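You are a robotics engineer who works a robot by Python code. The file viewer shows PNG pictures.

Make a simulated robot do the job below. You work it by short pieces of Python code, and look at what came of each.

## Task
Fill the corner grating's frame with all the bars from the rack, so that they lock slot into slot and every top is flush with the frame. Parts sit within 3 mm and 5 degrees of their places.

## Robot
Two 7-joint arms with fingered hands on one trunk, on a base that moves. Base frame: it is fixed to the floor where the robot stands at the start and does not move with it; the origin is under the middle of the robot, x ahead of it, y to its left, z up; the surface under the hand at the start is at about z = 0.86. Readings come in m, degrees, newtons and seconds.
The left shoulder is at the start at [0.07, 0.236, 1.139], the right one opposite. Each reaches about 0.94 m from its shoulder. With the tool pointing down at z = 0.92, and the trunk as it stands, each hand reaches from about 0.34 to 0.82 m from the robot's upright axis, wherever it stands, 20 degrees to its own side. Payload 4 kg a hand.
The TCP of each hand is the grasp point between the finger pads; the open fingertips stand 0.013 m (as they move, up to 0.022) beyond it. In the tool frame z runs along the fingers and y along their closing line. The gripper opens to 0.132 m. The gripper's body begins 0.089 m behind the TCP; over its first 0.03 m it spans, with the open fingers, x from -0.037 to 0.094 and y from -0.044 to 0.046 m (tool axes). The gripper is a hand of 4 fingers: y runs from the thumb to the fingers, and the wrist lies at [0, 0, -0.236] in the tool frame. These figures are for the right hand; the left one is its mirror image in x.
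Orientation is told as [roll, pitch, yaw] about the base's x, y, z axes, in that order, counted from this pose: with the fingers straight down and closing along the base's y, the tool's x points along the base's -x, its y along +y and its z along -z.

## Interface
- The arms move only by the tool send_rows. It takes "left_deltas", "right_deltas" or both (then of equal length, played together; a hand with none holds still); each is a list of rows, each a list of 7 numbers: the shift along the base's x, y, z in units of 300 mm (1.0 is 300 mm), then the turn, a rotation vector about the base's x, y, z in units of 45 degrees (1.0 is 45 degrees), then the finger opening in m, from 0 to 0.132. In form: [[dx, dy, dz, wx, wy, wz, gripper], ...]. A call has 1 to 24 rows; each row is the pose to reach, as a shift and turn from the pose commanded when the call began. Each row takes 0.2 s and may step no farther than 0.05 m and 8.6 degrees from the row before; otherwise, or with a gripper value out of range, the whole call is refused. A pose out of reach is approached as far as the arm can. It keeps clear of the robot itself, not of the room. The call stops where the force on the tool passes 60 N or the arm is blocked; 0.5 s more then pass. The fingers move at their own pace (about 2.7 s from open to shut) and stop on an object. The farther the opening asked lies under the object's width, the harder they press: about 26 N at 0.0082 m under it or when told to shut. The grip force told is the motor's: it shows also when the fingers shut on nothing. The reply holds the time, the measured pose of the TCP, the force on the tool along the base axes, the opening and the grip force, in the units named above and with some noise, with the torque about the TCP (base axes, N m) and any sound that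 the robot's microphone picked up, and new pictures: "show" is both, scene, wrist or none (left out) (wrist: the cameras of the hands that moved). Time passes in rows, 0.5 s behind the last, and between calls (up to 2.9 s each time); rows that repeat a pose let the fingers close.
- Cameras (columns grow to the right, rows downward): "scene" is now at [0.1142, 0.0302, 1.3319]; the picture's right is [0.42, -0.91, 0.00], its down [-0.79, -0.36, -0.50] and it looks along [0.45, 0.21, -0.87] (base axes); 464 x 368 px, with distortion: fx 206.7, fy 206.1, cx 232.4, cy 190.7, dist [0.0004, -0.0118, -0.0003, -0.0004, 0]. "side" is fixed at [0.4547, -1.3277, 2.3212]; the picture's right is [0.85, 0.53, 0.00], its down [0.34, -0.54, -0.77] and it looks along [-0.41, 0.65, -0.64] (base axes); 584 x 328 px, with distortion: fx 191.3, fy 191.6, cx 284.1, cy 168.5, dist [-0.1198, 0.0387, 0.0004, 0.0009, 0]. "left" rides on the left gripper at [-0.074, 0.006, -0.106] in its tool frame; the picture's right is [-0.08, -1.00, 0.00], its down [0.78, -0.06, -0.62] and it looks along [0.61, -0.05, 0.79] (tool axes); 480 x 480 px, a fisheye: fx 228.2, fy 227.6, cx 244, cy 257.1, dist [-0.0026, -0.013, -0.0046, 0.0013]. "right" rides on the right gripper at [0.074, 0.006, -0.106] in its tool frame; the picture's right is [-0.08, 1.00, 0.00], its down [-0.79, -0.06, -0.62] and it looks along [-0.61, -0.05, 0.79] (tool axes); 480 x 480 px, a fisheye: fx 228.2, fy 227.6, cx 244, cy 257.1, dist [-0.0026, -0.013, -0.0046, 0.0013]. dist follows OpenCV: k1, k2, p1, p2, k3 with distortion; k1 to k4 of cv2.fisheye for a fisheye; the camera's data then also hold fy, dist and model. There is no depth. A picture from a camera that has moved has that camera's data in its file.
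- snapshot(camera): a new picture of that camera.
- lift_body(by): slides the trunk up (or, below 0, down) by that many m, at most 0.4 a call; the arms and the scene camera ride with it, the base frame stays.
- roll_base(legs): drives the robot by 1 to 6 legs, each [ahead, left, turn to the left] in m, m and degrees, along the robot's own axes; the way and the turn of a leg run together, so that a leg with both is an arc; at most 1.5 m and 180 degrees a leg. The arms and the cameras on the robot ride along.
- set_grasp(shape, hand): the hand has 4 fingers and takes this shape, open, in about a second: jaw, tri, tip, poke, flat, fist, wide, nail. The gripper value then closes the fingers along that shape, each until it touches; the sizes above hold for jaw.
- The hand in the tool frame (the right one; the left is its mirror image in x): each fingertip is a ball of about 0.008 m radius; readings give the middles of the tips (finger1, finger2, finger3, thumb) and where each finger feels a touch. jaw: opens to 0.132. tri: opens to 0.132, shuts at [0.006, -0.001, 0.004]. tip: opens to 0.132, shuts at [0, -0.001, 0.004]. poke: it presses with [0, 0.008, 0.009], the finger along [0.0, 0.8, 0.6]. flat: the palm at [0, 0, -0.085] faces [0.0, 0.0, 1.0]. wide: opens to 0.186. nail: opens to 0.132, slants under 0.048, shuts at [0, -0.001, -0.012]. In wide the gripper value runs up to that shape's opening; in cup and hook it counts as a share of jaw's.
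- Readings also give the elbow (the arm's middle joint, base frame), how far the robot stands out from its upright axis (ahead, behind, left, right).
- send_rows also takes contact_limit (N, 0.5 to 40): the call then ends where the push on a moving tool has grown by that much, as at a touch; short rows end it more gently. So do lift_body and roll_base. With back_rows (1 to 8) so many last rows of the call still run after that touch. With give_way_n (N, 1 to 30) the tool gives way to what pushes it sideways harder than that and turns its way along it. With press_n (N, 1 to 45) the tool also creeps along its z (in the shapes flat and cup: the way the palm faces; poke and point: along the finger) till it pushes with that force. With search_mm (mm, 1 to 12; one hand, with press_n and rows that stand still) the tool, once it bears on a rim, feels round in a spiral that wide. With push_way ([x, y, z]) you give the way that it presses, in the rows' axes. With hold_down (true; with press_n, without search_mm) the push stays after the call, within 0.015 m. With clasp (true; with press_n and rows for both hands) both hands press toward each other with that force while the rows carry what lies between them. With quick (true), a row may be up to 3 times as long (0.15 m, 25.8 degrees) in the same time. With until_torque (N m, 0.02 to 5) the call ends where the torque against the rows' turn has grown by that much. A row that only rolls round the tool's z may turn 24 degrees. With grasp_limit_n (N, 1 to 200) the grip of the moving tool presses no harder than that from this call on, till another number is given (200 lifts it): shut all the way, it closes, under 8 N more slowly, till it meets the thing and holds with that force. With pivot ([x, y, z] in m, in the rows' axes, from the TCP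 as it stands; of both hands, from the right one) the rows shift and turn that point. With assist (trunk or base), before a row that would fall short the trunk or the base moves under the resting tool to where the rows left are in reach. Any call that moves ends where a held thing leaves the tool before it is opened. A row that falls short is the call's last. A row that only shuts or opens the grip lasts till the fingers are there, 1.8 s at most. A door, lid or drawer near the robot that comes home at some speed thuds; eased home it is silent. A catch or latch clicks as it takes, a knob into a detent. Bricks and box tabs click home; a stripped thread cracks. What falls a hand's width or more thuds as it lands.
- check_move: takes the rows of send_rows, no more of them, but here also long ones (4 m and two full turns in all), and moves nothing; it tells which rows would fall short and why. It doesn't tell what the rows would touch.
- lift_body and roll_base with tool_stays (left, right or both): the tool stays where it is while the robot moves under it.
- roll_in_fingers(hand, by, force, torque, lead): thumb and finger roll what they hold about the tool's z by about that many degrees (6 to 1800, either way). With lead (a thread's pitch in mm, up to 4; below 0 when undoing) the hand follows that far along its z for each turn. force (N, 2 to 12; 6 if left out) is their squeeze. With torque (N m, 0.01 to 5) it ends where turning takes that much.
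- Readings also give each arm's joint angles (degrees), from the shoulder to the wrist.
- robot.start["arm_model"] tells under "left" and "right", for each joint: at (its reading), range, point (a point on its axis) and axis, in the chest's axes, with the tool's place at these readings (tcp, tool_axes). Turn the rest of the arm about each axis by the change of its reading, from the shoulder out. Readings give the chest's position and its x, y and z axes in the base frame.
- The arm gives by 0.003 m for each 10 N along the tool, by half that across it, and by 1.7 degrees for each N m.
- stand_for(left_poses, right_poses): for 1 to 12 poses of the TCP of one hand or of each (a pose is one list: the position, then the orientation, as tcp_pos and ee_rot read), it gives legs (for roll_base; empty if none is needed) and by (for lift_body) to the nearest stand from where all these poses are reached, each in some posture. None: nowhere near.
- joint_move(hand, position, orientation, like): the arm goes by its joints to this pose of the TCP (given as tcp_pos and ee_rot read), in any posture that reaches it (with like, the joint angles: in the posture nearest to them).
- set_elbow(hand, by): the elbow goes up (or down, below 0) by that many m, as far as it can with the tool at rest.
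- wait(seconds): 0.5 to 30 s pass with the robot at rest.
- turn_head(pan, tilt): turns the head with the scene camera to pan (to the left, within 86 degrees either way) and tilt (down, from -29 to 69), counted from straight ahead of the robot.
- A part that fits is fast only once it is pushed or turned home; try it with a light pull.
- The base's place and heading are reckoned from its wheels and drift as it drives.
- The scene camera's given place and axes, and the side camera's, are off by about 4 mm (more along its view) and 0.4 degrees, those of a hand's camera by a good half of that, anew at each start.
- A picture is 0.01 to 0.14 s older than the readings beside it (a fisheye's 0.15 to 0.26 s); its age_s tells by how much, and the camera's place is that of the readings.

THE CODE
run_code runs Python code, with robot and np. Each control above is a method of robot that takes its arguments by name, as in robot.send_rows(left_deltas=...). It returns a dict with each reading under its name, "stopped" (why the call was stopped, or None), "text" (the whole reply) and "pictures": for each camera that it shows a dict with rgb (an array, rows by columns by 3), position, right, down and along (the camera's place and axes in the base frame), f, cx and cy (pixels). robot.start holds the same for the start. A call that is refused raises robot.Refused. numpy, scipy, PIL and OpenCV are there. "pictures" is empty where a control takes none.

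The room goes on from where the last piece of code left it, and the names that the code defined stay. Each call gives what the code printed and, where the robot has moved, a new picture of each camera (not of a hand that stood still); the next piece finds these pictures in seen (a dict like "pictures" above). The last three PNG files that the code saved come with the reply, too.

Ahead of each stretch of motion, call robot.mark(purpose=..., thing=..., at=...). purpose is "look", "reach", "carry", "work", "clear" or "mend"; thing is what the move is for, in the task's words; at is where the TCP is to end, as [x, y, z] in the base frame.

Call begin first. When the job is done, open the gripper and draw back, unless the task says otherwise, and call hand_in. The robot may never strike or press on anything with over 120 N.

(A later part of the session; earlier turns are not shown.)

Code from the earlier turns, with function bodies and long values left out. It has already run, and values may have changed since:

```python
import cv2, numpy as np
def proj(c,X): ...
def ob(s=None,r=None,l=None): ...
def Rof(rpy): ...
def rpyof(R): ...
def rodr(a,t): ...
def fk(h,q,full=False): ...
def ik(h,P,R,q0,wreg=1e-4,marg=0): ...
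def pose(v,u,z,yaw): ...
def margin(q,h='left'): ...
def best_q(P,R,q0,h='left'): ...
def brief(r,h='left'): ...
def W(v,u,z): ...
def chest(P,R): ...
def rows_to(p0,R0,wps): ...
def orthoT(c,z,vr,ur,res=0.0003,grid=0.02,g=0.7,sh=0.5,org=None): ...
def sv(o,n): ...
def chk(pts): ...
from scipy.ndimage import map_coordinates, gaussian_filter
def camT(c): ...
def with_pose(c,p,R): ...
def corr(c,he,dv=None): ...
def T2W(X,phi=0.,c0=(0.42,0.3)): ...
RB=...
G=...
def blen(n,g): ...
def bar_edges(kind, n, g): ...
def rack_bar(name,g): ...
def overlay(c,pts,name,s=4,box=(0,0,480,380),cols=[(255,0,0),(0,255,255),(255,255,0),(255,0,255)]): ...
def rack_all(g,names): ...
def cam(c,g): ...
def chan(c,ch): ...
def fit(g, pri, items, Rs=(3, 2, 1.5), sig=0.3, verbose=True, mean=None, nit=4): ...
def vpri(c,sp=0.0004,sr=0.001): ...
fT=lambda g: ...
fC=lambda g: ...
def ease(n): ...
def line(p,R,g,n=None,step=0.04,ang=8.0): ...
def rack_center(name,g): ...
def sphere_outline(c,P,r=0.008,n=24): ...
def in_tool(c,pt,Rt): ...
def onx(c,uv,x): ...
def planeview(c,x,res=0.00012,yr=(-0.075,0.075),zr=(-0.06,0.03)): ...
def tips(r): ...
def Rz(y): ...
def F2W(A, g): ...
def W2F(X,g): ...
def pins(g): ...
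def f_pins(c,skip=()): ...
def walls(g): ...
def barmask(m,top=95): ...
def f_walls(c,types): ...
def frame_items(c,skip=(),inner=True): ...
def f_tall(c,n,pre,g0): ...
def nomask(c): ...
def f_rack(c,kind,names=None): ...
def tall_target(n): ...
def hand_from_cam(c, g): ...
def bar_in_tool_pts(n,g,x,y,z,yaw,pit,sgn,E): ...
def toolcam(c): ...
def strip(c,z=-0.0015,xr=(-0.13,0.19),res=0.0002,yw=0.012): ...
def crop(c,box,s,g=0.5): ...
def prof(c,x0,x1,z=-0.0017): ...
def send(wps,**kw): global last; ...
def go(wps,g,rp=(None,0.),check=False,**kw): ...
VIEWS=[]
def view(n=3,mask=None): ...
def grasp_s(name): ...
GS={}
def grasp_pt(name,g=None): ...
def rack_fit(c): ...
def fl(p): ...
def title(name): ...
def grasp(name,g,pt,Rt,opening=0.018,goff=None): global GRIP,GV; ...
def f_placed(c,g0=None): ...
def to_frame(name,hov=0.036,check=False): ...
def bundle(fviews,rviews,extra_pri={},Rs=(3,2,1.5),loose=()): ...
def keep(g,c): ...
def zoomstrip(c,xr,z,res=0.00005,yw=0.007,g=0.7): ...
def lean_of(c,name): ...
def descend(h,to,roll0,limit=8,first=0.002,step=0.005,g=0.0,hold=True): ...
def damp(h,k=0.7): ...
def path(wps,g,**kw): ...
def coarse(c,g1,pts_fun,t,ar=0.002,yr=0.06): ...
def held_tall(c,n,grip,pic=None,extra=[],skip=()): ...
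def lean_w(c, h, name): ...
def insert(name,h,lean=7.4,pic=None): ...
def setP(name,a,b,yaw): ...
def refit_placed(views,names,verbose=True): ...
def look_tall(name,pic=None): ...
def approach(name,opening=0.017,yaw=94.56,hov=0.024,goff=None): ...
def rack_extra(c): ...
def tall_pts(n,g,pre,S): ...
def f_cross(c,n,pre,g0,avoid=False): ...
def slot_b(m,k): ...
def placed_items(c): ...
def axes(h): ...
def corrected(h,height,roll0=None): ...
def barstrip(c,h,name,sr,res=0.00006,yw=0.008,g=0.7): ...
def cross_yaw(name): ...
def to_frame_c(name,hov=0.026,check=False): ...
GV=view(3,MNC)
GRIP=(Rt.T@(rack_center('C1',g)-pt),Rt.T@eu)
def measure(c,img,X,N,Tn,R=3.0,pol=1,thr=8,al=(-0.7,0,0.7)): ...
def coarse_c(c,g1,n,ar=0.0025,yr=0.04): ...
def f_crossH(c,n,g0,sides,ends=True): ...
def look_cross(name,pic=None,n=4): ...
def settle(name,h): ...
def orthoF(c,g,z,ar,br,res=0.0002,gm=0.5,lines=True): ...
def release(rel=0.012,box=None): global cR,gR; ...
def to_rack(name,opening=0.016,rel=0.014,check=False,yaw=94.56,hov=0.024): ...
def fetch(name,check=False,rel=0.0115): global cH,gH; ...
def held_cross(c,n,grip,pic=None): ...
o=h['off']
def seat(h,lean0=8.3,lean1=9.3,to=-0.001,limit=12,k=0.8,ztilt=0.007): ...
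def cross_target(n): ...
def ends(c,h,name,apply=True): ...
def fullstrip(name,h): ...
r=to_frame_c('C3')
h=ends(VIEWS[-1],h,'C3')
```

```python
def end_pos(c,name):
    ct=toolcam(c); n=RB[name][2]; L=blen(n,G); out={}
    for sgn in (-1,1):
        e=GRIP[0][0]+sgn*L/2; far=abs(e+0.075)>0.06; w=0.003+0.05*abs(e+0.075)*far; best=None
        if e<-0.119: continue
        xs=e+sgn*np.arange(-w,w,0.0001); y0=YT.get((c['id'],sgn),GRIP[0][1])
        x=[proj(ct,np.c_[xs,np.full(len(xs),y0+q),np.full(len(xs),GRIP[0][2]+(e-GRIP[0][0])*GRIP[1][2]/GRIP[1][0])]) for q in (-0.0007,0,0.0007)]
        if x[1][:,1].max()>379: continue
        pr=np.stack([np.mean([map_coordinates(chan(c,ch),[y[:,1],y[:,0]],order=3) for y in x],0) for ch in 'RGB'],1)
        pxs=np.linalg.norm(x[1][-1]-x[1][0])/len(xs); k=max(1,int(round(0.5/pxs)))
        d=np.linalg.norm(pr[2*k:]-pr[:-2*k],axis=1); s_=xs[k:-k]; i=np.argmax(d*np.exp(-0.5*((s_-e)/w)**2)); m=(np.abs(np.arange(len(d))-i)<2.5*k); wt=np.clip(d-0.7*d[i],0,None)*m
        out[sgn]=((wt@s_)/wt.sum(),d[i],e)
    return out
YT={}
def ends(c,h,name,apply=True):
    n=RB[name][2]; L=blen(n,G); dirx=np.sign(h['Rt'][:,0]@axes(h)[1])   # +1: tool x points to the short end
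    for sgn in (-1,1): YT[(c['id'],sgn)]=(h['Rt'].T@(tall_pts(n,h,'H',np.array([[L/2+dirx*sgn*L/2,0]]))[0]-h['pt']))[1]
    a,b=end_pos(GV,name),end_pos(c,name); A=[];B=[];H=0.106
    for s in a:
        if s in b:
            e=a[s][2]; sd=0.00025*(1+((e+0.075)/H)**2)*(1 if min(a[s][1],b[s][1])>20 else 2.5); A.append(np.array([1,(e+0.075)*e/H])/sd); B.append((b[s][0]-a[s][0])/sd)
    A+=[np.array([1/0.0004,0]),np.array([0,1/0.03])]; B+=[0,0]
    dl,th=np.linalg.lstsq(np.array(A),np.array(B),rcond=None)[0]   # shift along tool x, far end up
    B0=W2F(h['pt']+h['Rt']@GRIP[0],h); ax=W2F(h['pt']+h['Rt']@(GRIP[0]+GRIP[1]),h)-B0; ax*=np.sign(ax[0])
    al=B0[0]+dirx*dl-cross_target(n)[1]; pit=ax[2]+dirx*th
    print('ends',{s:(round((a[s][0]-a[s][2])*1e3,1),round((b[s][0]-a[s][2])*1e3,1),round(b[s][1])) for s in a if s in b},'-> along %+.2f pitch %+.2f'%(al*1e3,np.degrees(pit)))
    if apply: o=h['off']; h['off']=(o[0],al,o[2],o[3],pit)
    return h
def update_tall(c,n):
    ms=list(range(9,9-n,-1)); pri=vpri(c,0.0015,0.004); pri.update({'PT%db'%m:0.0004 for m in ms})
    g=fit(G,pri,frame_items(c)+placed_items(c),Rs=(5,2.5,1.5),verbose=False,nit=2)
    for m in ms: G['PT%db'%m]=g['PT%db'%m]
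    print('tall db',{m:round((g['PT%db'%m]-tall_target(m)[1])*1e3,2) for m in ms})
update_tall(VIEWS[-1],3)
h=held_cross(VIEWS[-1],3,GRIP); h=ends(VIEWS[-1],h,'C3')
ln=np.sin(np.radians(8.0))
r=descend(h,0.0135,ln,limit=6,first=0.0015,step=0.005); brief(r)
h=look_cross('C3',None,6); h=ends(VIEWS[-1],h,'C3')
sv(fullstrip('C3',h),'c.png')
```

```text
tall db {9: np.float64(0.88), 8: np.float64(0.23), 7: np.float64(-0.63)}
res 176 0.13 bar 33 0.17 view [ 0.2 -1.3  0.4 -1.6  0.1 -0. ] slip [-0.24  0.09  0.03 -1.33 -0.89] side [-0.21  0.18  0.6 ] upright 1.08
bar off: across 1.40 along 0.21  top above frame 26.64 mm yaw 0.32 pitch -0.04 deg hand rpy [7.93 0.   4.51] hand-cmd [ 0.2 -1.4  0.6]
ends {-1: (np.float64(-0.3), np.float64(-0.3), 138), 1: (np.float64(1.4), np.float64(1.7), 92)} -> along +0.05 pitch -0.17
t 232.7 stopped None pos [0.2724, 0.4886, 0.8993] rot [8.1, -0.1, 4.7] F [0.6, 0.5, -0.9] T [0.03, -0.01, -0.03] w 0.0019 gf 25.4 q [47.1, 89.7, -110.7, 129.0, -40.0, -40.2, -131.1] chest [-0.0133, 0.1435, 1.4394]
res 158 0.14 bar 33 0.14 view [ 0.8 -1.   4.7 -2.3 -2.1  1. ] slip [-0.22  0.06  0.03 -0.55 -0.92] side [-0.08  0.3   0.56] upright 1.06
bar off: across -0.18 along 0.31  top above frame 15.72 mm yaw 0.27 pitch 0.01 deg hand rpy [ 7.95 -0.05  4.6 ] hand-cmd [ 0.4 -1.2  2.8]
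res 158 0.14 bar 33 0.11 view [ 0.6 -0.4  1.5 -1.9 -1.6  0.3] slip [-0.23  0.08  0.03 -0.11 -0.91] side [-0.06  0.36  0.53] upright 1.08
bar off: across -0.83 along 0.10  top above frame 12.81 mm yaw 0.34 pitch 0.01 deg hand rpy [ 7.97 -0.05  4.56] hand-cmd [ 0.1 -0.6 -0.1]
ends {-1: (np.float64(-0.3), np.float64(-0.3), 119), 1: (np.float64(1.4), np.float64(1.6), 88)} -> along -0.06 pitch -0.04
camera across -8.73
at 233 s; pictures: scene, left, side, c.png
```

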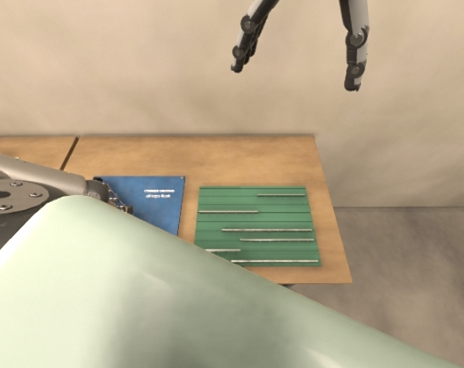

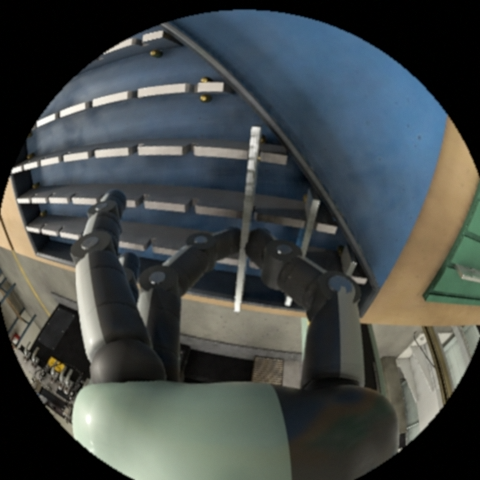

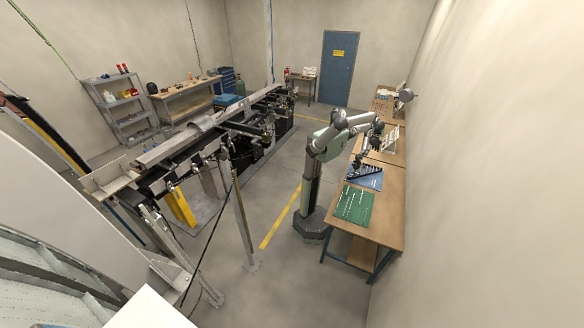

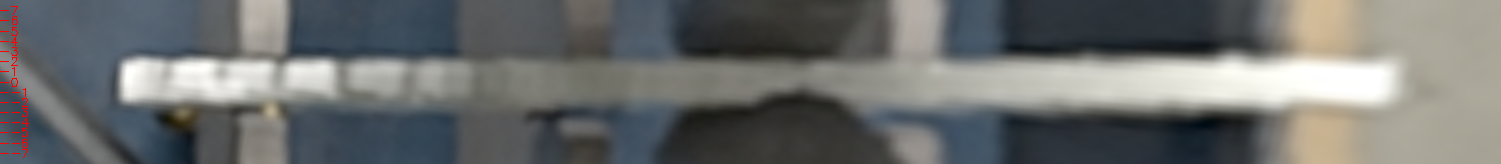

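```python
print(h)
r=seat(h,8.0,9.0)
h=look_cross('C3','a.png')
print(h)
```

```text
e-05), 'V17_3': np.float64(0.0005242508957206159), 'V17_4': np.float64(-0.00036800157154860035), 'V17_5': np.float64(0.0013634756722289887), 'V23_0': np.float64(-0.0008350383080032775), 'V23_1': np.float64(0.00025282360743124024), 'V23_2': np.float64(0.00015396339676638913), 'V23_3': np.float64(-0.00024227946079521763), 'V23_4': np.float64(-2.6739794037353436e-05), 'V23_5': np.float64(0.0017378828138459495), 'V29_0': np.float64(-0.0008359114107677324), 'V29_1': np.float64(0.0007254669460374812), 'V29_2': np.float64(0.00010924083931328835), 'V29_3': np.float64(-0.0009413765110148959), 'V29_4': np.float64(0.0002453711744512169), 'V29_5': np.float64(0.00036267957860455704), 'V35_0': np.float64(-0.0003181654338935898), 'V35_1': np.float64(0.0006664221600095055), 'V35_2': np.float64(-0.00013713519182769293), 'V35_3': np.float64(-0.0019037463809973003), 'V35_4': np.float64(0.0010022256618517577), 'V35_5': np.float64(0.0010190335393597426), 'V41_0': np.float64(-0.0007803937478109683), 'V41_1': np.float64(-0.0001835762624368181), 'V41_2': np.float64(0.001045939322643724), 'V41_3': np.float64(0.0008101479994580848), 'V41_4': np.float64(0.0008155867440663693), 'V41_5': np.float64(-0.0001545529183433181), 'V25_0': np.float64(0.001320391830984529), 'V25_1': np.float64(0.00010663258591873149), 'V25_2': np.float64(-6.990348892779522e-05), 'V25_3': np.float64(-9.141207438885362e-05), 'V25_4': np.float64(0.002854831009619414), 'V25_5': np.float64(0.0014621456640309218), 'V31_0': np.float64(0.001121364174746189), 'V31_1': np.float64(-0.000352273269711083), 'V31_2': np.float64(-7.626190525384348e-05), 'V31_3': np.float64(0.001500783934318165), 'V31_4': np.float64(0.000753810752538516), 'V31_5': np.float64(1.4338669950416745e-05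), 'V37_0': np.float64(0.0023558875970914345), 'V37_1': np.float64(-0.001226491814649942), 'V37_2': np.float64(2.4777079408187216e-05), 'V37_3': np.float64(-0.0010949946466194307), 'V37_4': np.float64(0.0011551596100857079), 'V37_5': np.float64(-0.00010274431103169568), 'V38_0': np.float64(-0.0013111466876306779), 'V38_1': np.float64(0.0012474297462600858), 'V38_2': np.float64(0.0029048922796271713), 'V38_3': np.float64(0.00038309498307471435), 'V38_4': np.float64(0.0023654621885995475), 'V38_5': np.float64(0.0005080624859564726), 'V40_0': np.float64(0.00016785614409060625), 'V40_1': np.float64(-0.0003573207691468503), 'V40_2': np.float64(0.00015694302157397158), 'V40_3': np.float64(-0.0015178096849080601), 'V40_4': np.float64(-0.0002566767598971347), 'V40_5': np.float64(0.0015021738665907032), 'V43_0': np.float64(0.001724368639664728), 'V43_1': np.float64(2.388332713479346e-05), 'V43_2': np.float64(0.0007538617789496594), 'V43_3': np.float64(-0.00036624058542242705), 'V43_4': np.float64(0.0011003899617488002), 'V43_5': np.float64(0.0008366409734749875), 'V44_0': np.float64(0.000946495460244851), 'V44_1': np.float64(-8.088591362901428e-05), 'V44_2': np.float64(-0.0016789749774784527), 'V44_3': np.float64(0.0002858919396765235), 'V44_4': np.float64(0.0042640746245948494), 'V44_5': np.float64(0.001258333682309912), 'PC1a': np.float64(0.3245467490456426), 'PC1b': np.float64(0.026134416221113888), 'PC1z': np.float64(0.8868496201808042), 'PC1yaw': np.float64(-0.034871643907177854), 'PC1pit': 0.0, 'PC1sw': True, 'PC2a': np.float64(0.28848128002248863), 'PC2b': np.float64(0.044435031609458886), 'PC2z': np.float64(0.8868496201808042), 'PC2yaw': np.float64(-0.013388611585877657), 'PC2pit': 0.0, 'PC2sw': True, 'V74_0': np.float64(-0.0006127322368083238), 'V74_1': np.float64(-0.001737618318365659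), 'V74_2': np.float64(0.0018137144338292279), 'V74_3': np.float64(-0.00499181234966189), 'V74_4': np.float64(-0.0015214594794193388), 'V74_5': np.float64(-0.0007715277413344303), '_M': [(array([[233.9594, 307.03  ],
       [234.2083, 304.4205],
       [234.7549, 301.7605],
       [234.9379, 298.9939],
       [234.9851, 296.1366],
       [234.9535, 293.1907],
       [235.0491, 290.1704],
       [235.8269, 287.1189],
       [236.1476, 283.9402],
       [236.3672, 280.6606],
       [236.3168, 277.2635],
       [236.6085, 273.7971],
       [237.4699, 270.2781],
       [237.7935, 266.6117],
       [237.8287, 262.8158],
       [237.8049, 258.9073],
       [238.8227, 254.9771],
       [239.0204, 250.8658],
       [239.4754, 246.6626],
       [239.4516, 242.3031],
       [239.9348, 237.8701],
       [240.2038, 233.3007],
       [240.4587, 228.6111],
       [241.0955, 223.8353],
       [241.8372, 218.9495],
       [241.9769, 213.8923],
       [242.2762, 208.7309],
       [243.0393, 203.494 ],
       [243.186 , 198.0881],
       [243.649 , 192.5987],
       [244.3591, 187.0232],
       [244.5493, 181.2972],
       [245.39  , 175.5308],
       [245.8384, 169.6358],
       [246.7892, 163.7   ],
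       [246.9279, 157.6106],
       [247.9107, 151.5277],
       [248.0785, 145.3073],
       [248.8557, 139.0909],
       [249.1082, 132.7834],
       [236.6157, 310.9762],
       [254.6992, 126.1992]]), array([[-0.9967, -0.0806],
       [-0.9967, -0.0808],
       [-0.9967, -0.081 ],
       [-0.9967, -0.0812],
       [-0.9967, -0.0814],
       [-0.9967, -0.0816],
       [-0.9966, -0.0818],
       [-0.9966, -0.0821],
       [-0.9966, -0.0823],
       [-0.9966, -0.0825],
       [-0.9966, -0.0828],
       [-0.9965, -0.083 ],
       [-0.9965, -0.0833],
       [-0.9965, -0.0835],
       [-0.9965, -0.0838],
       [-0.9965, -0.0841],
       [-0.9964, -0.0844],
       [-0.9964, -0.0847],
       [-0.9964, -0.085 ],
       [-0.9964, -0.0853],
       [-0.9963, -0.0856],
       [-0.9963, -0.0859],
       [-0.9963, -0.0863],
       [-0.9962, -0.0866],
       [-0.9962, -0.087 ],
       [-0.9962, -0.0873],
       [-0.9961, -0.0877],
       [-0.9961, -0.0881],
       [-0.9961, -0.0885],
       [-0.996 , -0.0889],
       [-0.996 , -0.0893],
       [-0.996 , -0.0898],
       [-0.9959, -0.0902],
       [-0.9959, -0.0907],
       [-0.9958, -0.0912],
       [-0.9958, -0.0917],
       [-0.9957, -0.0922],
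       [-0.9957, -0.0927],
       [-0.9956, -0.0932],
       [-0.9956, -0.0938],
       [-0.1698,  0.9855],
       [ 0.1033, -0.9947]]), array([ True,  True,  True,  True,  True,  True,  True,  True,  True,  True,  True,  True,  True,  True, False, False, False, False, False, False, False,
       False, False,  True,  True,  True,  True,  True,  True,  True,  True,  True,  True,  True,  True,  True,  True,  True,  True,  True,  True,  True]), array([157.0502, 141.3822, 141.5233, 154.9578, 158.7786, 157.3886, 144.7071, 112.8182, 114.9929, 105.9258, 109.8469,  92.5012,  66.2064,  73.9864,  67.4899,
        63.1055,  34.8926,  54.884 ,  47.5337,  45.7343,  47.5819,  55.0113,  37.4113,  40.6108,  37.4799,  26.8589,  27.1276,  25.6023,  40.4326,  31.7819,
        53.6607,  66.3935,  67.085 , 108.0822,  64.3212, 126.3585,  95.7472, 125.8013, 100.6398, 127.8552, 111.0953, 152.4591]))], '_sd': {'Ha': np.float64(3.4831715043240905e-05), 'Hb': np.float64(0.0001281968199758257), 'Hz': np.float64(9.798722957182906e-05), 'Hyaw': np.float64(0.0008668570443953842), 'Hpit': np.float64(0.001923027665439058)}, '_rs': [array([-0.493 , -0.3679,  0.7306,  0.5905, -0.0269, -0.9323, -1.4377,  0.3125,  0.507 ,  0.3353, -0.7681, -0.757 ,  1.1289,  1.1841,  0.0172,  1.0663,  0.0604,
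       -0.4522,  0.5464, -0.5583, -0.6452,  0.0554, -1.0233,  0.0369, -0.2531,  1.1031, -0.2929,  1.1045, -0.2562,  0.3961, -0.7327, -2.6261, -0.5122])], 'Hsw': True, 'Ha': np.float64(0.2521782317191014), 'Hb': np.float64(0.06241399679135284), 'Hz': np.float64(0.8878890279714972), 'Hyaw': np.float64(-0.00973643603640658), 'Hpit': np.float64(0.001484485920886795), 'biasH': 0.2, 'off': (np.float64(0.00040954860352721), np.float64(-0.00021238690585575343), np.float64(0.0010394077906930033), np.float64(-0.00973643603640658), np.float64(0.001484485920886795)), 'pt': array([0.2723, 0.4859, 0.8871]), 'Rt': array([[-0.9961, -0.0878, -0.0111],
       [-0.0885,  0.9844,  0.1519],
       [-0.0024,  0.1523, -0.9883]]), 'stale': np.float64(0.002585404854529462)}
at 235 s; pictures: scene, left, side, a.png
```

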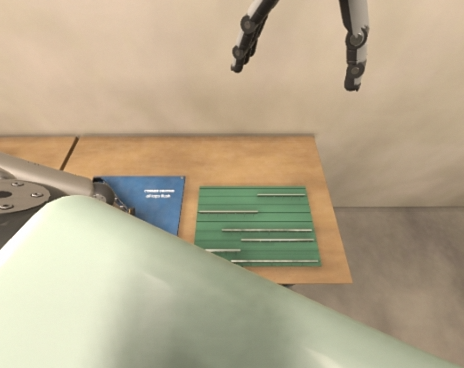

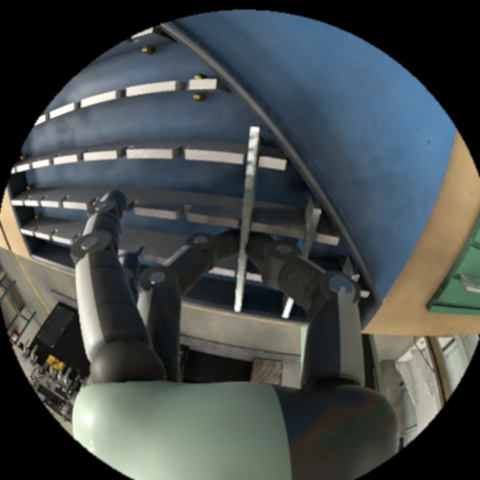

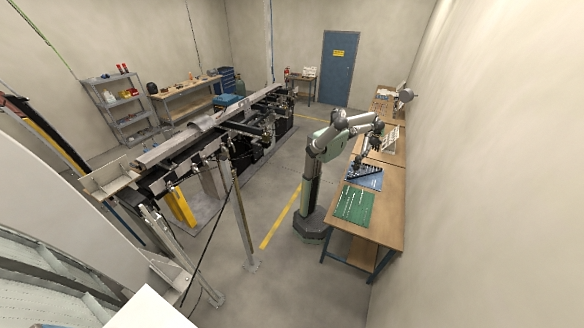

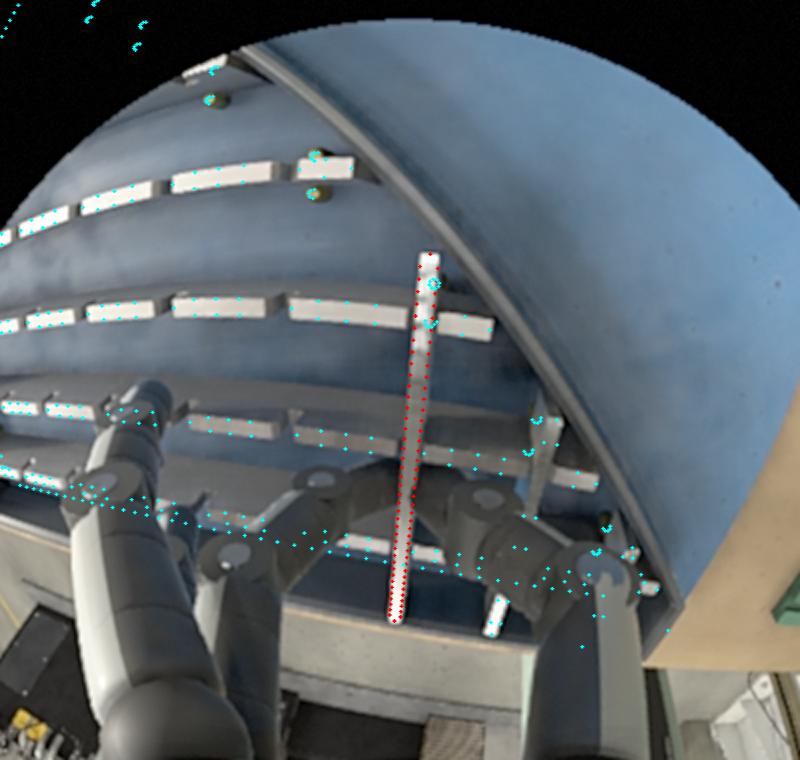

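```python
import inspect
settle('C3',h); release(0.0115)
im=orthoF(cR,gR,G['zF'],(0.19,0.37),(-0.01,0.19),0.0002)
print(type(im)); sv(im,'c.png')
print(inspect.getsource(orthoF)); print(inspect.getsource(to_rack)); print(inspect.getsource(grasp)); print(RB)
```

```text
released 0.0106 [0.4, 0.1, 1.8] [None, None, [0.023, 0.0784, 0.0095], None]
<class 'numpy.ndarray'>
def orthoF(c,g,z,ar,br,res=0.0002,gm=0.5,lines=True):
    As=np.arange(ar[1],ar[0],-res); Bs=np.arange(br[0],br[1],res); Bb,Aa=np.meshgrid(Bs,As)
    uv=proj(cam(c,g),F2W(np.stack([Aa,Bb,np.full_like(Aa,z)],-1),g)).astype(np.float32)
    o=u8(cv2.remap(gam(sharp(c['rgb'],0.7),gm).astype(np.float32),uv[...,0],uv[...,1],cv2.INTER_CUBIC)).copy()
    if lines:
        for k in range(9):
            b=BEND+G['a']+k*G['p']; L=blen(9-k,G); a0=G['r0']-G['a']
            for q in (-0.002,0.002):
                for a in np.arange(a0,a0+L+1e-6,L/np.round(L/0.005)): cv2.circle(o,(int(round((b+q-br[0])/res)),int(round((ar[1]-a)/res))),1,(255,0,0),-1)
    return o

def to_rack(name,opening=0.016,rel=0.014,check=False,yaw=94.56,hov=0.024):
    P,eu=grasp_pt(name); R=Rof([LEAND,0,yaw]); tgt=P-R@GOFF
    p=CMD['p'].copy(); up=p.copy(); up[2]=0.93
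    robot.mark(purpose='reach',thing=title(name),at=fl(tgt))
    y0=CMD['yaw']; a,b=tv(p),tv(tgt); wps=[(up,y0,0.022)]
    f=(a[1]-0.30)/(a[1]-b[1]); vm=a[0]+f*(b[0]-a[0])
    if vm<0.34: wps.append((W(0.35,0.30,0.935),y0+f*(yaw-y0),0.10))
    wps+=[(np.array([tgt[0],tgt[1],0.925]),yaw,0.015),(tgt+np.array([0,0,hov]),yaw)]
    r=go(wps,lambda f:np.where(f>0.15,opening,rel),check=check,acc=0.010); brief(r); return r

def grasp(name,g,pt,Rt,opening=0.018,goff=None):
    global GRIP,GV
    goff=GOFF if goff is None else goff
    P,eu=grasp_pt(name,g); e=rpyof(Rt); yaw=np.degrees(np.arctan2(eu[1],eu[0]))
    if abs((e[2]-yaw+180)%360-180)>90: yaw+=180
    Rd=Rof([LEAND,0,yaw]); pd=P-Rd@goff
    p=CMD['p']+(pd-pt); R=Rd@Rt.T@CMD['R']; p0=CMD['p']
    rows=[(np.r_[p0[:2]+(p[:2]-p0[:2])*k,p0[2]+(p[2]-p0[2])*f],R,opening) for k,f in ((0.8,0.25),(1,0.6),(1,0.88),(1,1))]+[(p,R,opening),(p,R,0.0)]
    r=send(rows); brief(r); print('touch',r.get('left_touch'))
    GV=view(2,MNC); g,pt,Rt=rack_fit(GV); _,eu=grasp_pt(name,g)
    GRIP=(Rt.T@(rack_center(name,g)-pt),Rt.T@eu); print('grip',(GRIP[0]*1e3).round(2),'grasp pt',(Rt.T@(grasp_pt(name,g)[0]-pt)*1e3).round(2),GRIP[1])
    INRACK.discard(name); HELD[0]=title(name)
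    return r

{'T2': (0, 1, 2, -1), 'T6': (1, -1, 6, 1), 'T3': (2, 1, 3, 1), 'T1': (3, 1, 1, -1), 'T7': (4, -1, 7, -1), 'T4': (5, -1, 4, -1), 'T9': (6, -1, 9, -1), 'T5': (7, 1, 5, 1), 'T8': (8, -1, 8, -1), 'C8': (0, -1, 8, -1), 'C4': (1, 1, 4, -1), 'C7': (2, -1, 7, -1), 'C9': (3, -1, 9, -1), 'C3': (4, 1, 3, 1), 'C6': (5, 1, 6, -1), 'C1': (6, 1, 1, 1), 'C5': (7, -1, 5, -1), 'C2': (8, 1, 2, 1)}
at 236 s; pictures: scene, left, side, c.png
```

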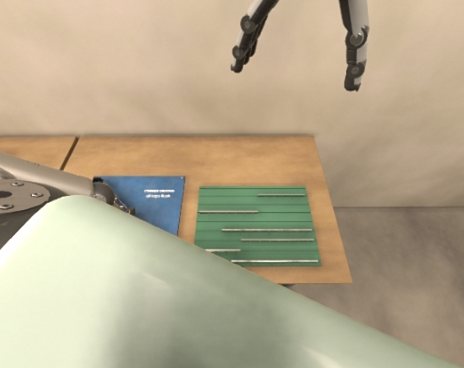

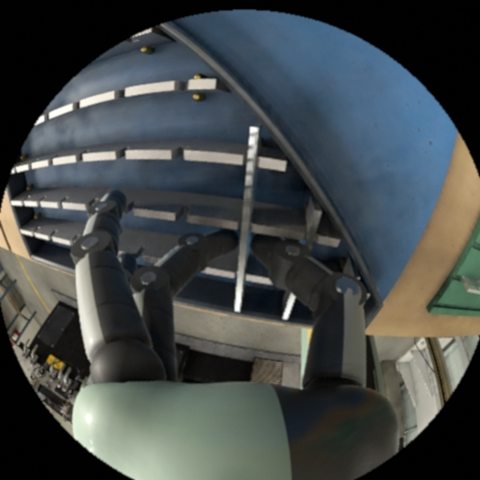

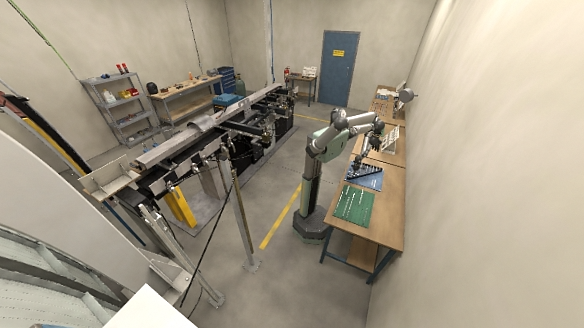

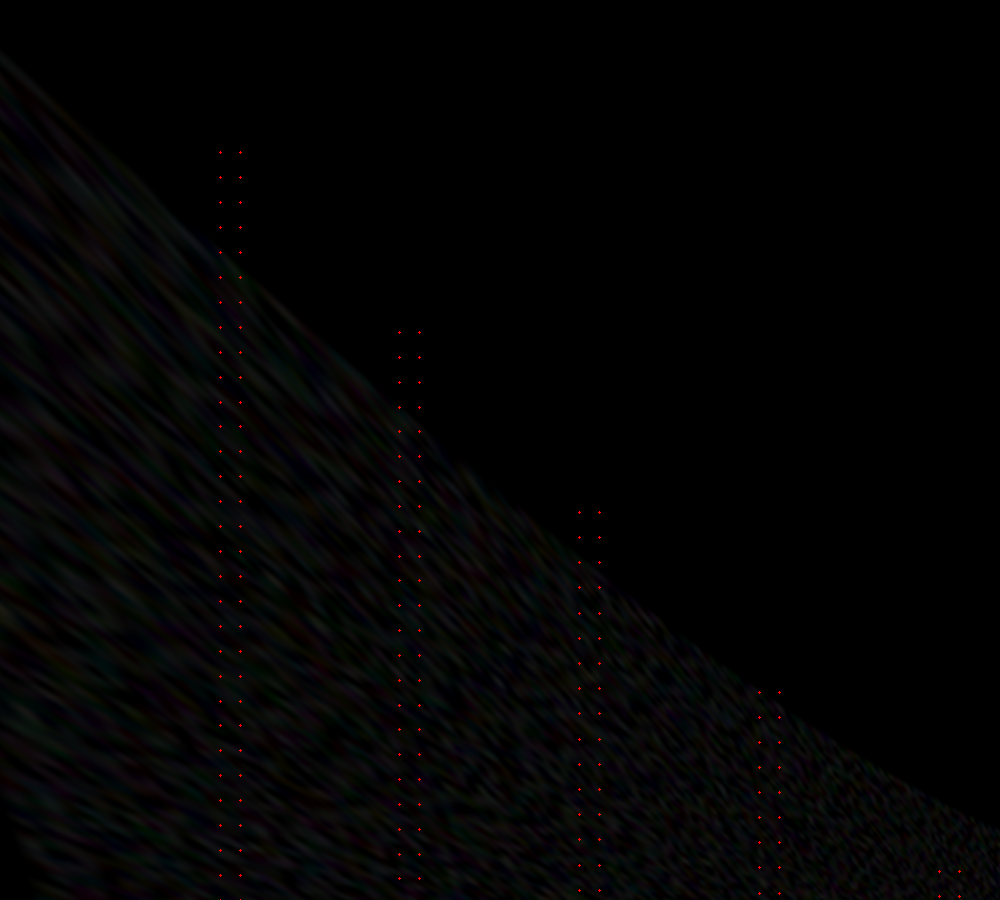

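```python
sv(orthoF(cR,gR,G['zF'],(-0.01,0.17),(0.19,0.37),0.0002),'c.png')
```

```text
at 236 s; pictures: c.png
```

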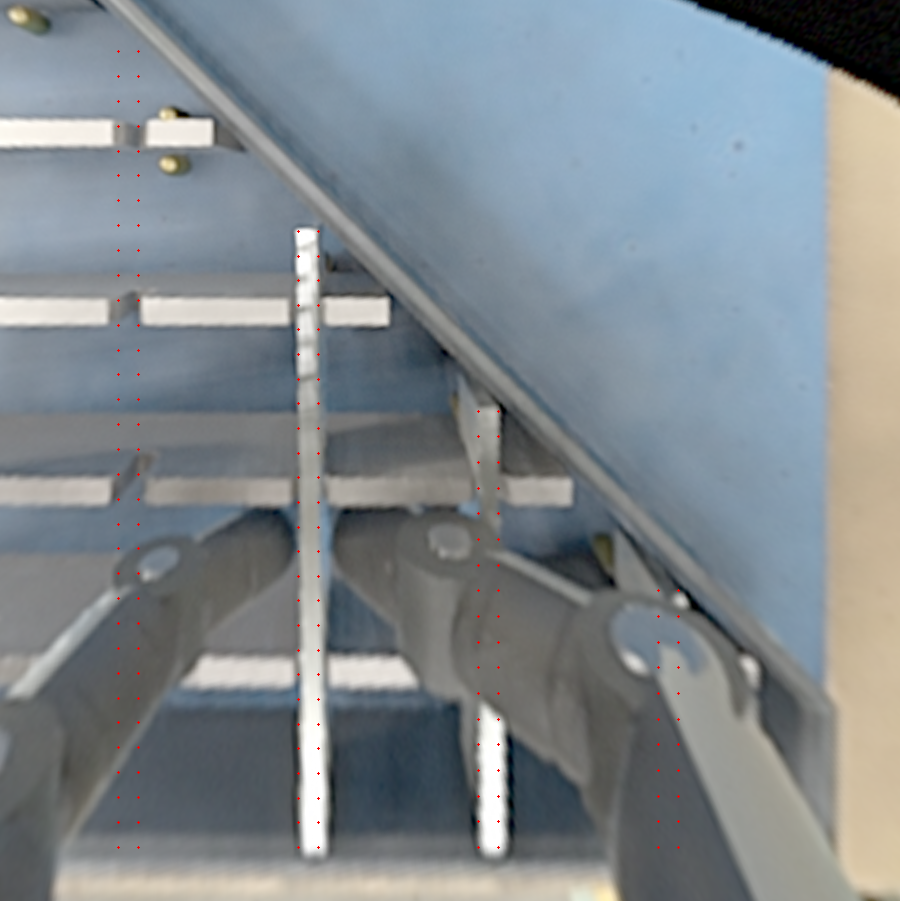

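```python
LEAND=2.0; GOFF=np.array([0,-0.0005,-0.0003]); fetch('C4')
```

```text
t 240.1 stopped None pos [0.284, 0.1911, 0.8977] rot [2.1, -0.1, 94.4] F [-0.3, 0.0, -1.0] T [0.0, 0.01, 0.0] w 0.0141 gf 0.0 q [63.7, 36.8, -112.6, 123.5, -67.2, -36.7, 17.1] chest [-0.0123, 0.141, 1.4402]
rack res [(152, 0.1), (66, 0.15), (80, 0.1)] view [-0.9  1.3  1.1 -0.8  1.9  0.2] rpy [ 2.01 -0.04 94.39] hand-cmd [-0.2 -0.5  0.5]
t 242.7 stopped None pos [0.2838, 0.1925, 0.8728] rot [2.1, 0.1, 94.9] F [0.3, -0.4, 0.1] T [-0.02, 0.03, 0.01] w 0.0014 gf 25.8 q [61.0, 36.7, -113.2, 119.7, -63.3, -38.0, 12.7] chest [-0.0123, 0.1413, 1.4402]
touch [None, [-0.0003, 0.0008, 0.0037], None, [-0.0002, -0.0032, 0.0029]]
rack res [(99, 0.17), (44, 0.26), (67, 0.1)] view [-0.9  1.4 -0.4  0.5 -0.3 -1.7] rpy [ 2.11 -0.01 94.87] hand-cmd [-0.9  0.1  0.2]
grip [-4.34 -1.13 -0.65] grasp pt [ 0.68 -1.1  -0.65] [-1.     -0.0057 -0.0001]
[[-0.0231, 0.0925, -0.0027], [0.0, 0.0069, 0.0037], [0.0235, 0.0908, -0.0026], [-0.0003, -0.0087, 0.0017]] [0.9, 0.0, 1.92]
at 243 s; pictures: scene, left, side
```

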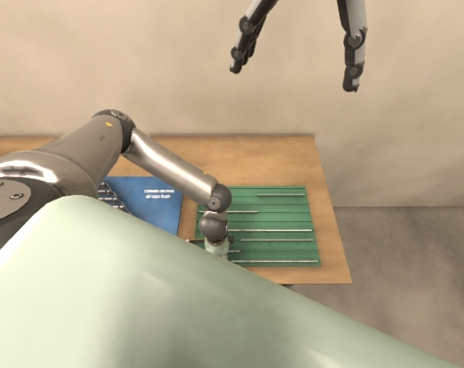

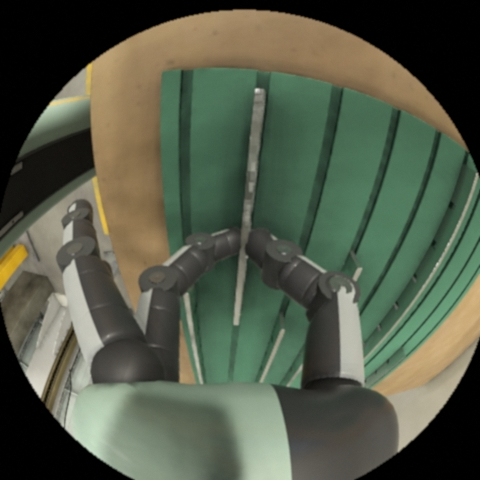

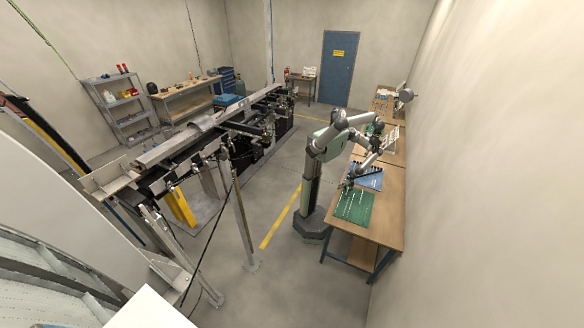

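```python
LEAND=8.0; SIDE=[1]; r=to_frame_c('C4',check=True); h=look_cross('C4','a.png',6)
update_tall(VIEWS[-1],4); h=held_cross(VIEWS[-1],4,GRIP); h=ends(VIEWS[-1],h,'C4')
sv(fullstrip('C4',h),'c.png')
```

```text
19 every row is in reach
t 246.6 stopped None pos [0.2973, 0.5235, 0.9128] rot [8.0, -0.1, -175.2] F [0.1, 0.2, -1.4] T [-0.01, 0.03, 0.0] w 0.0014 gf 26.5 q [60.6, 105.1, -122.4, 121.3, -27.1, -12.8, 25.9] chest [-0.0119, 0.1428, 1.441]
[[-0.0232, 0.0787, 0.0029], [0.0, 0.0069, 0.0037], [0.0229, 0.0772, 0.0039], [-0.0003, -0.0087, 0.0017]]
res 351 0.2 bar 42 0.1 view [ 0.3 -0.6  3.1  2.5  2.4 -0.7] slip [ 1.09 -0.19  0.   -1.49 -0.05] side [0.43 0.79 1.08] upright 1.0
bar off: across 2.41 along -0.33  top above frame 28.54 mm yaw 0.00 pitch -0.31 deg hand rpy [   7.88   -0.35 -175.19] hand-cmd [-0.  -1.3  2.5]
res 346 0.19 bar 44 0.1 view [-0.6 -2.3  1.2  3.4  3.2 -0.4] slip [ 1.1  -0.2   0.   -1.41 -0.05] side [0.38 0.79 1.11] upright 0.99
bar off: across 2.43 along -0.46  top above frame 26.10 mm yaw 0.05 pitch -0.23 deg hand rpy [   7.81   -0.26 -175.24] hand-cmd [-0.1 -1.3  0.1]
tall db {9: np.float64(0.63), 8: np.float64(0.09), 7: np.float64(-0.15), 6: np.float64(0.7)}
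res 347 0.19 bar 44 0.1 view [-0.6 -2.2  1.2  3.1  3.2 -0.6] slip [ 1.1  -0.2   0.   -1.41 -0.05] side [0.38 0.79 1.11] upright 1.0
bar off: across 2.22 along -0.46  top above frame 26.12 mm yaw 0.06 pitch -0.23 deg hand rpy [   7.82   -0.26 -175.25] hand-cmd [-0.2 -1.3  0.1]
ends {-1: (np.float64(-0.6), np.float64(-0.3), 124), 1: (np.float64(1.5), np.float64(3.1), 44)} -> along -0.16 pitch +0.55
camera across -8.25
at 247 s; pictures: scene, left, side, a.png, c.png
```

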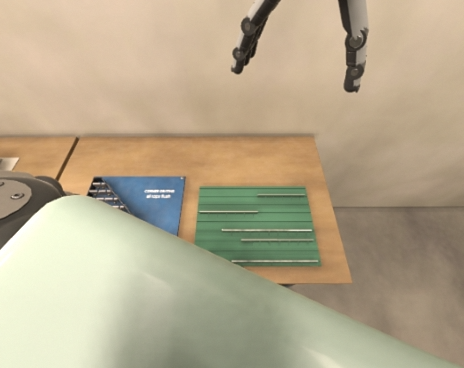

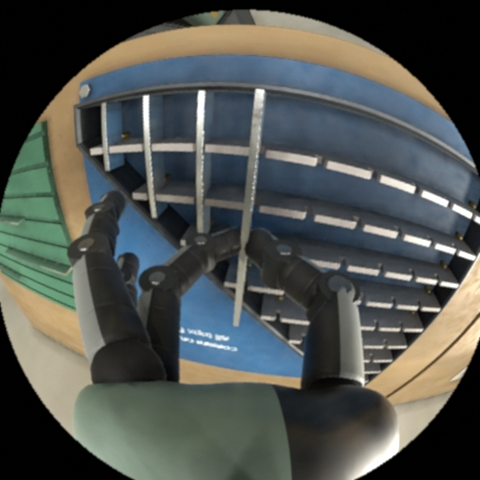

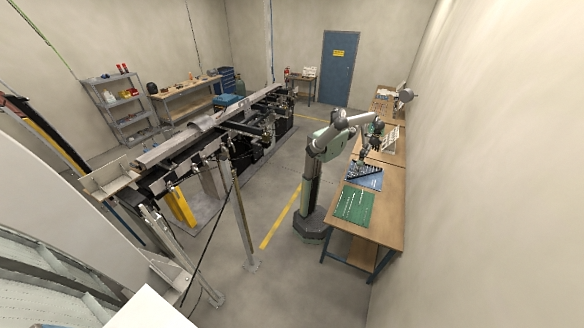

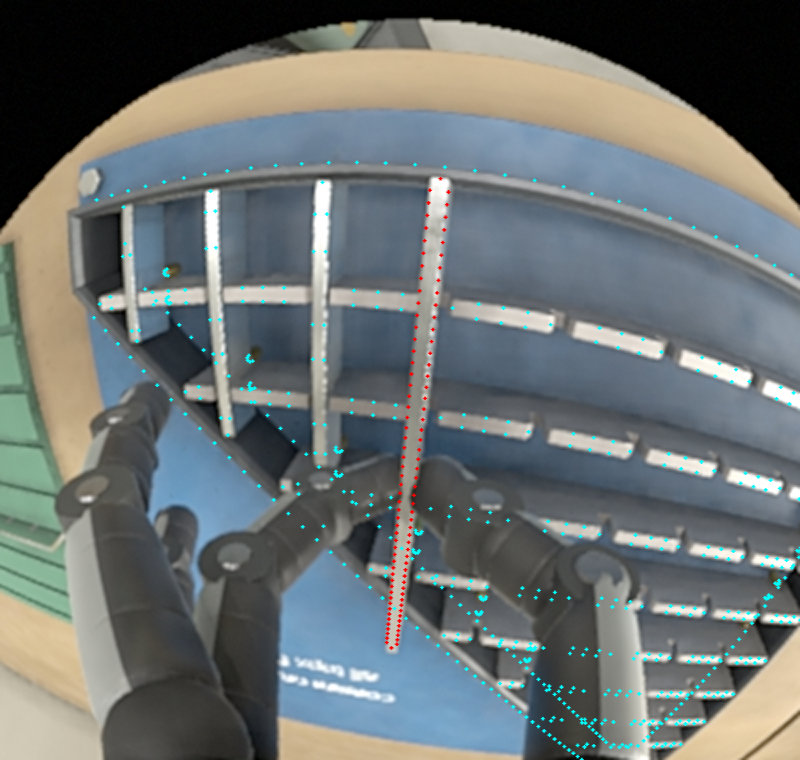

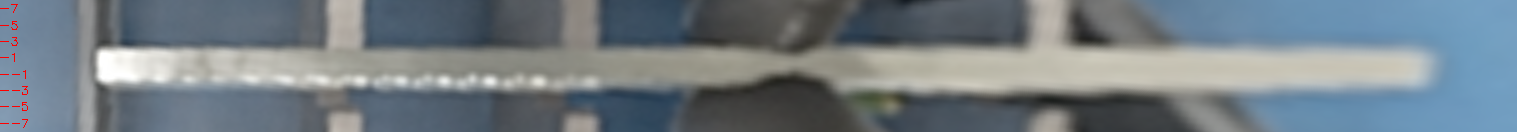

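```python
o=h['off']; h['off']=(o[0],o[1],o[2],o[3],np.radians(0.1))
r=descend(h,0.0135,np.sin(np.radians(8)),limit=6,first=0.0015,step=0.005); brief(r)
h=look_cross('C4','a.png',6); h=ends(VIEWS[-1],h,'C4'); sv(fullstrip('C4',h),'c.png')
```

```text
t 248.5 stopped None pos [0.2954, 0.5263, 0.9002] rot [8.2, -0.1, -175.3] F [-0.1, -0.1, -0.6] T [0.03, 0.01, -0.01] w 0.002 gf 26.4 q [59.9, 102.9, -124.3, 119.2, -24.1, -12.5, 25.5] chest [-0.0123, 0.1426, 1.4409]
res 324 0.2 bar 44 0.08 view [-0.4 -1.   1.8  1.4  4.7  0.1] slip [ 0.9  -0.3   0.   12.31 -0.1 ] side [0.25 0.57 0.82] upright 0.99
bar off: across -0.43 along -0.20  top above frame 13.74 mm yaw 0.86 pitch -0.25 deg hand rpy [   7.89   -0.28 -175.27] hand-cmd [ 0.  -1.   0.3]
ends {-1: (np.float64(-0.6), np.float64(-0.5), 139), 1: (np.float64(1.5), np.float64(2.7), 44)} -> along +0.12 pitch +0.41
camera across -8.2
at 249 s; pictures: scene, left, side, a.png, c.png
```

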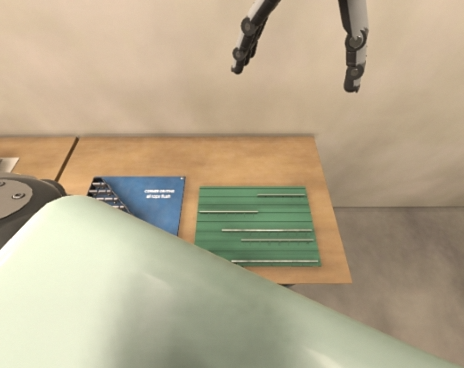

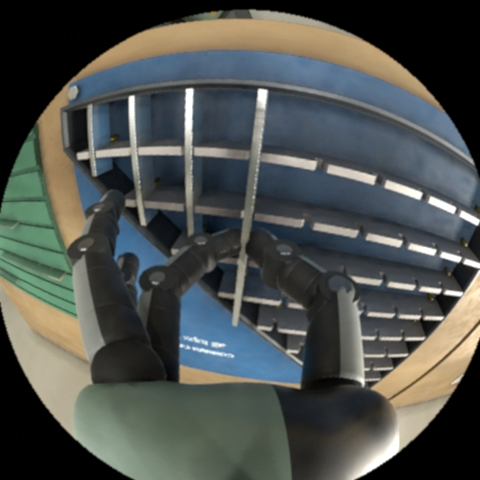

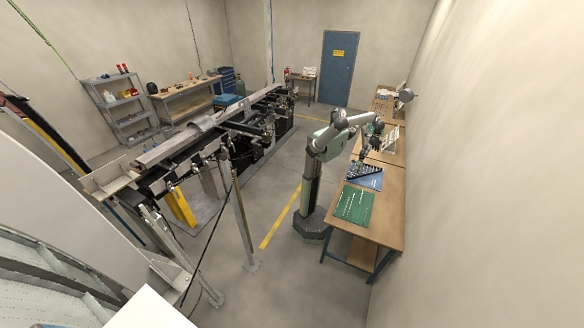

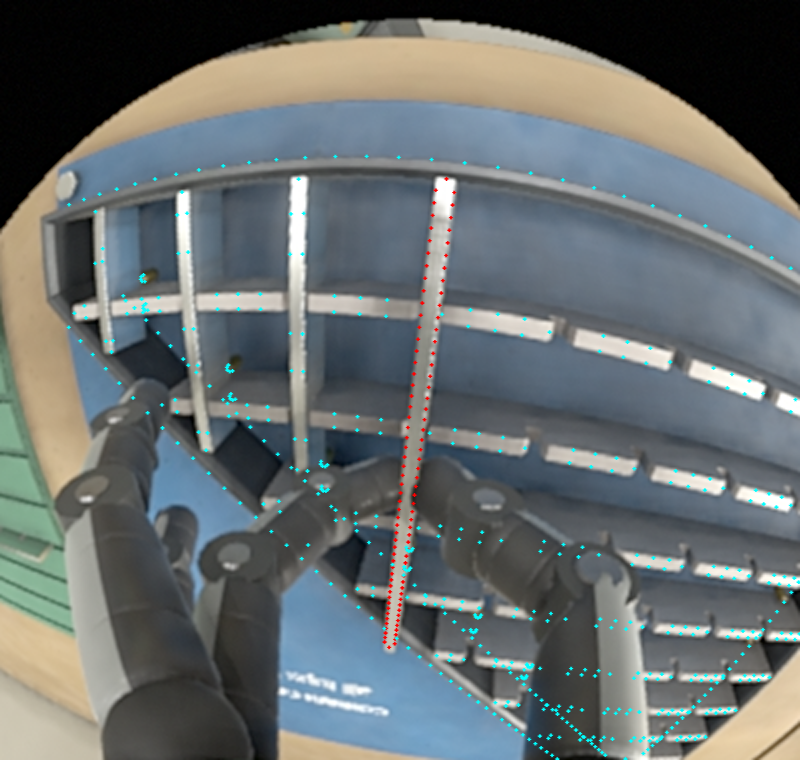

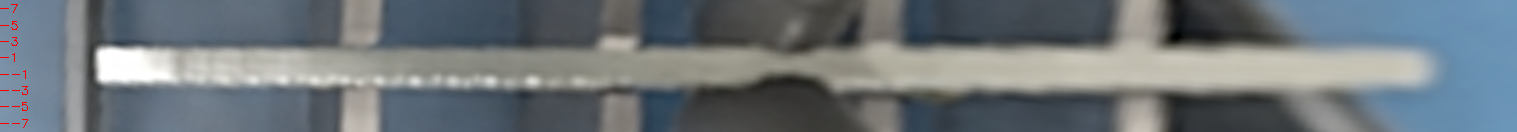

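```python
o=h['off']; h['off']=(o[0]-0.0003,o[1],o[2],o[3],np.radians(0.1))
r=seat(h,8.0,9.0); h=look_cross('C4','a.png'); h=ends(VIEWS[-1],h,'C4',apply=False)
```

```text
t 249.9 stopped None pos [0.2966, 0.5242, 0.8855] rot [9.4, -0.4, -175.0] F [0.1, 1.1, 2.5] T [0.04, 0.02, 0.01] w 0.002 gf 26.2 q [59.1, 100.5, -126.2, 116.6, -20.7, -10.6, 25.8] chest [-0.0124, 0.1428, 1.4411]
[[-0.0232, 0.0787, 0.0029], [-0.0009, 0.0044, 0.0041], [0.0229, 0.0772, 0.0039], [-0.0003, -0.0087, 0.0017]] [None, [-0.0003, 0.0008, 0.0043], None, [0.0006, -0.0037, 0.0034]] []
res 285 0.19 bar 44 0.08 view [ 0.3 -1.1  2.   3.6  1.3  0.5] slip [ 0.89 -0.28  0.    5.59 -0.07] side [0.19 0.58 0.91] upright 1.25
bar off: across 0.49 along -0.79  top above frame 0.42 mm yaw 0.05 pitch -0.53 deg hand rpy [   9.07   -0.57 -174.84] hand-cmd [-0.5 -1.4  1.8]
ends {-1: (np.float64(-0.6), np.float64(-0.4), 141), 1: (np.float64(1.5), np.float64(3.8), 39)} -> along -0.52 pitch +0.69
at 250 s; pictures: scene, left, side, a.png
```

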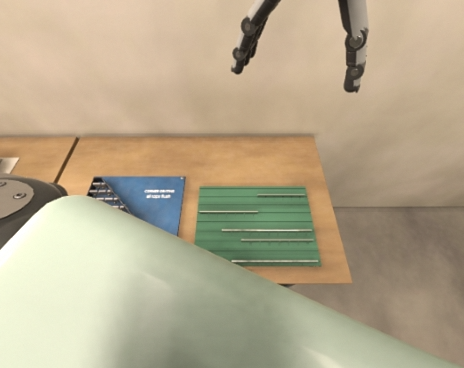

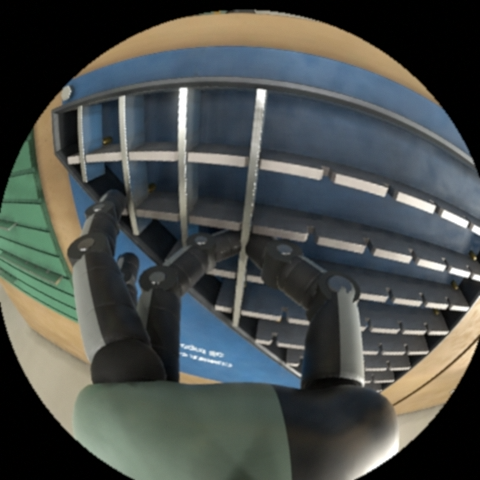

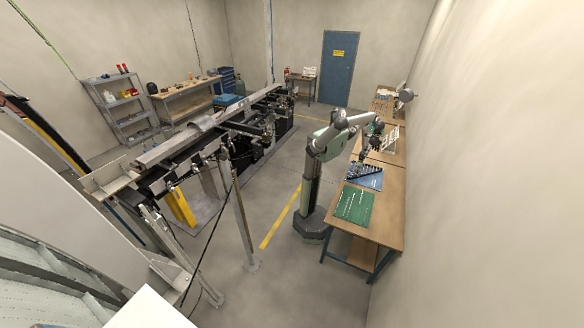

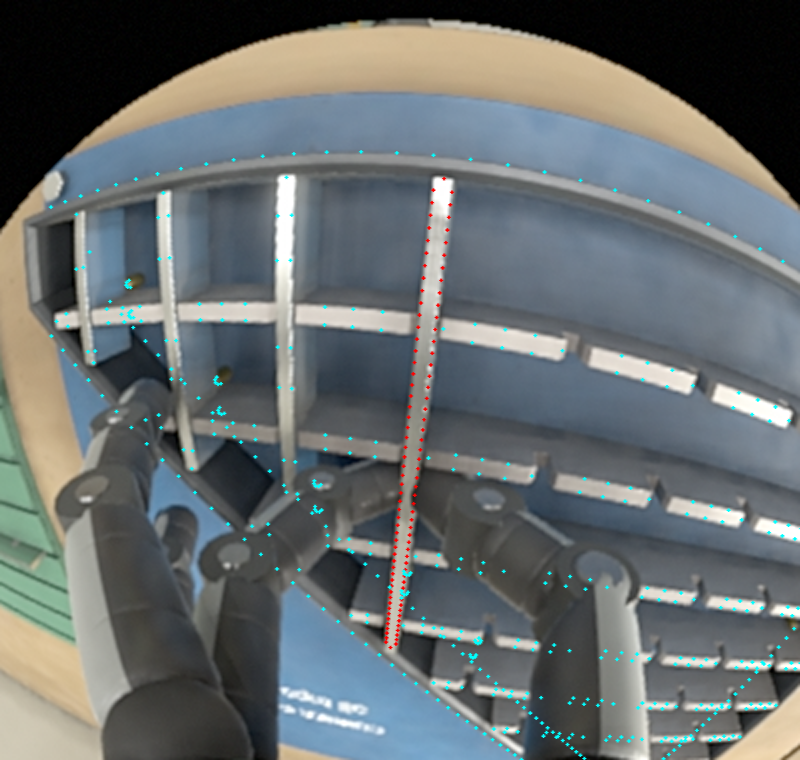

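```python
settle('C4',h); release(0.0115)
sv(orthoF(cR,gR,G['zF'],(-0.01,0.19),(0.15,0.37),0.00022),'c.png')
```

```text
released 0.0112 [0.0, 0.4, 0.2] None
at 251 s; pictures: scene, left, side, c.png
```

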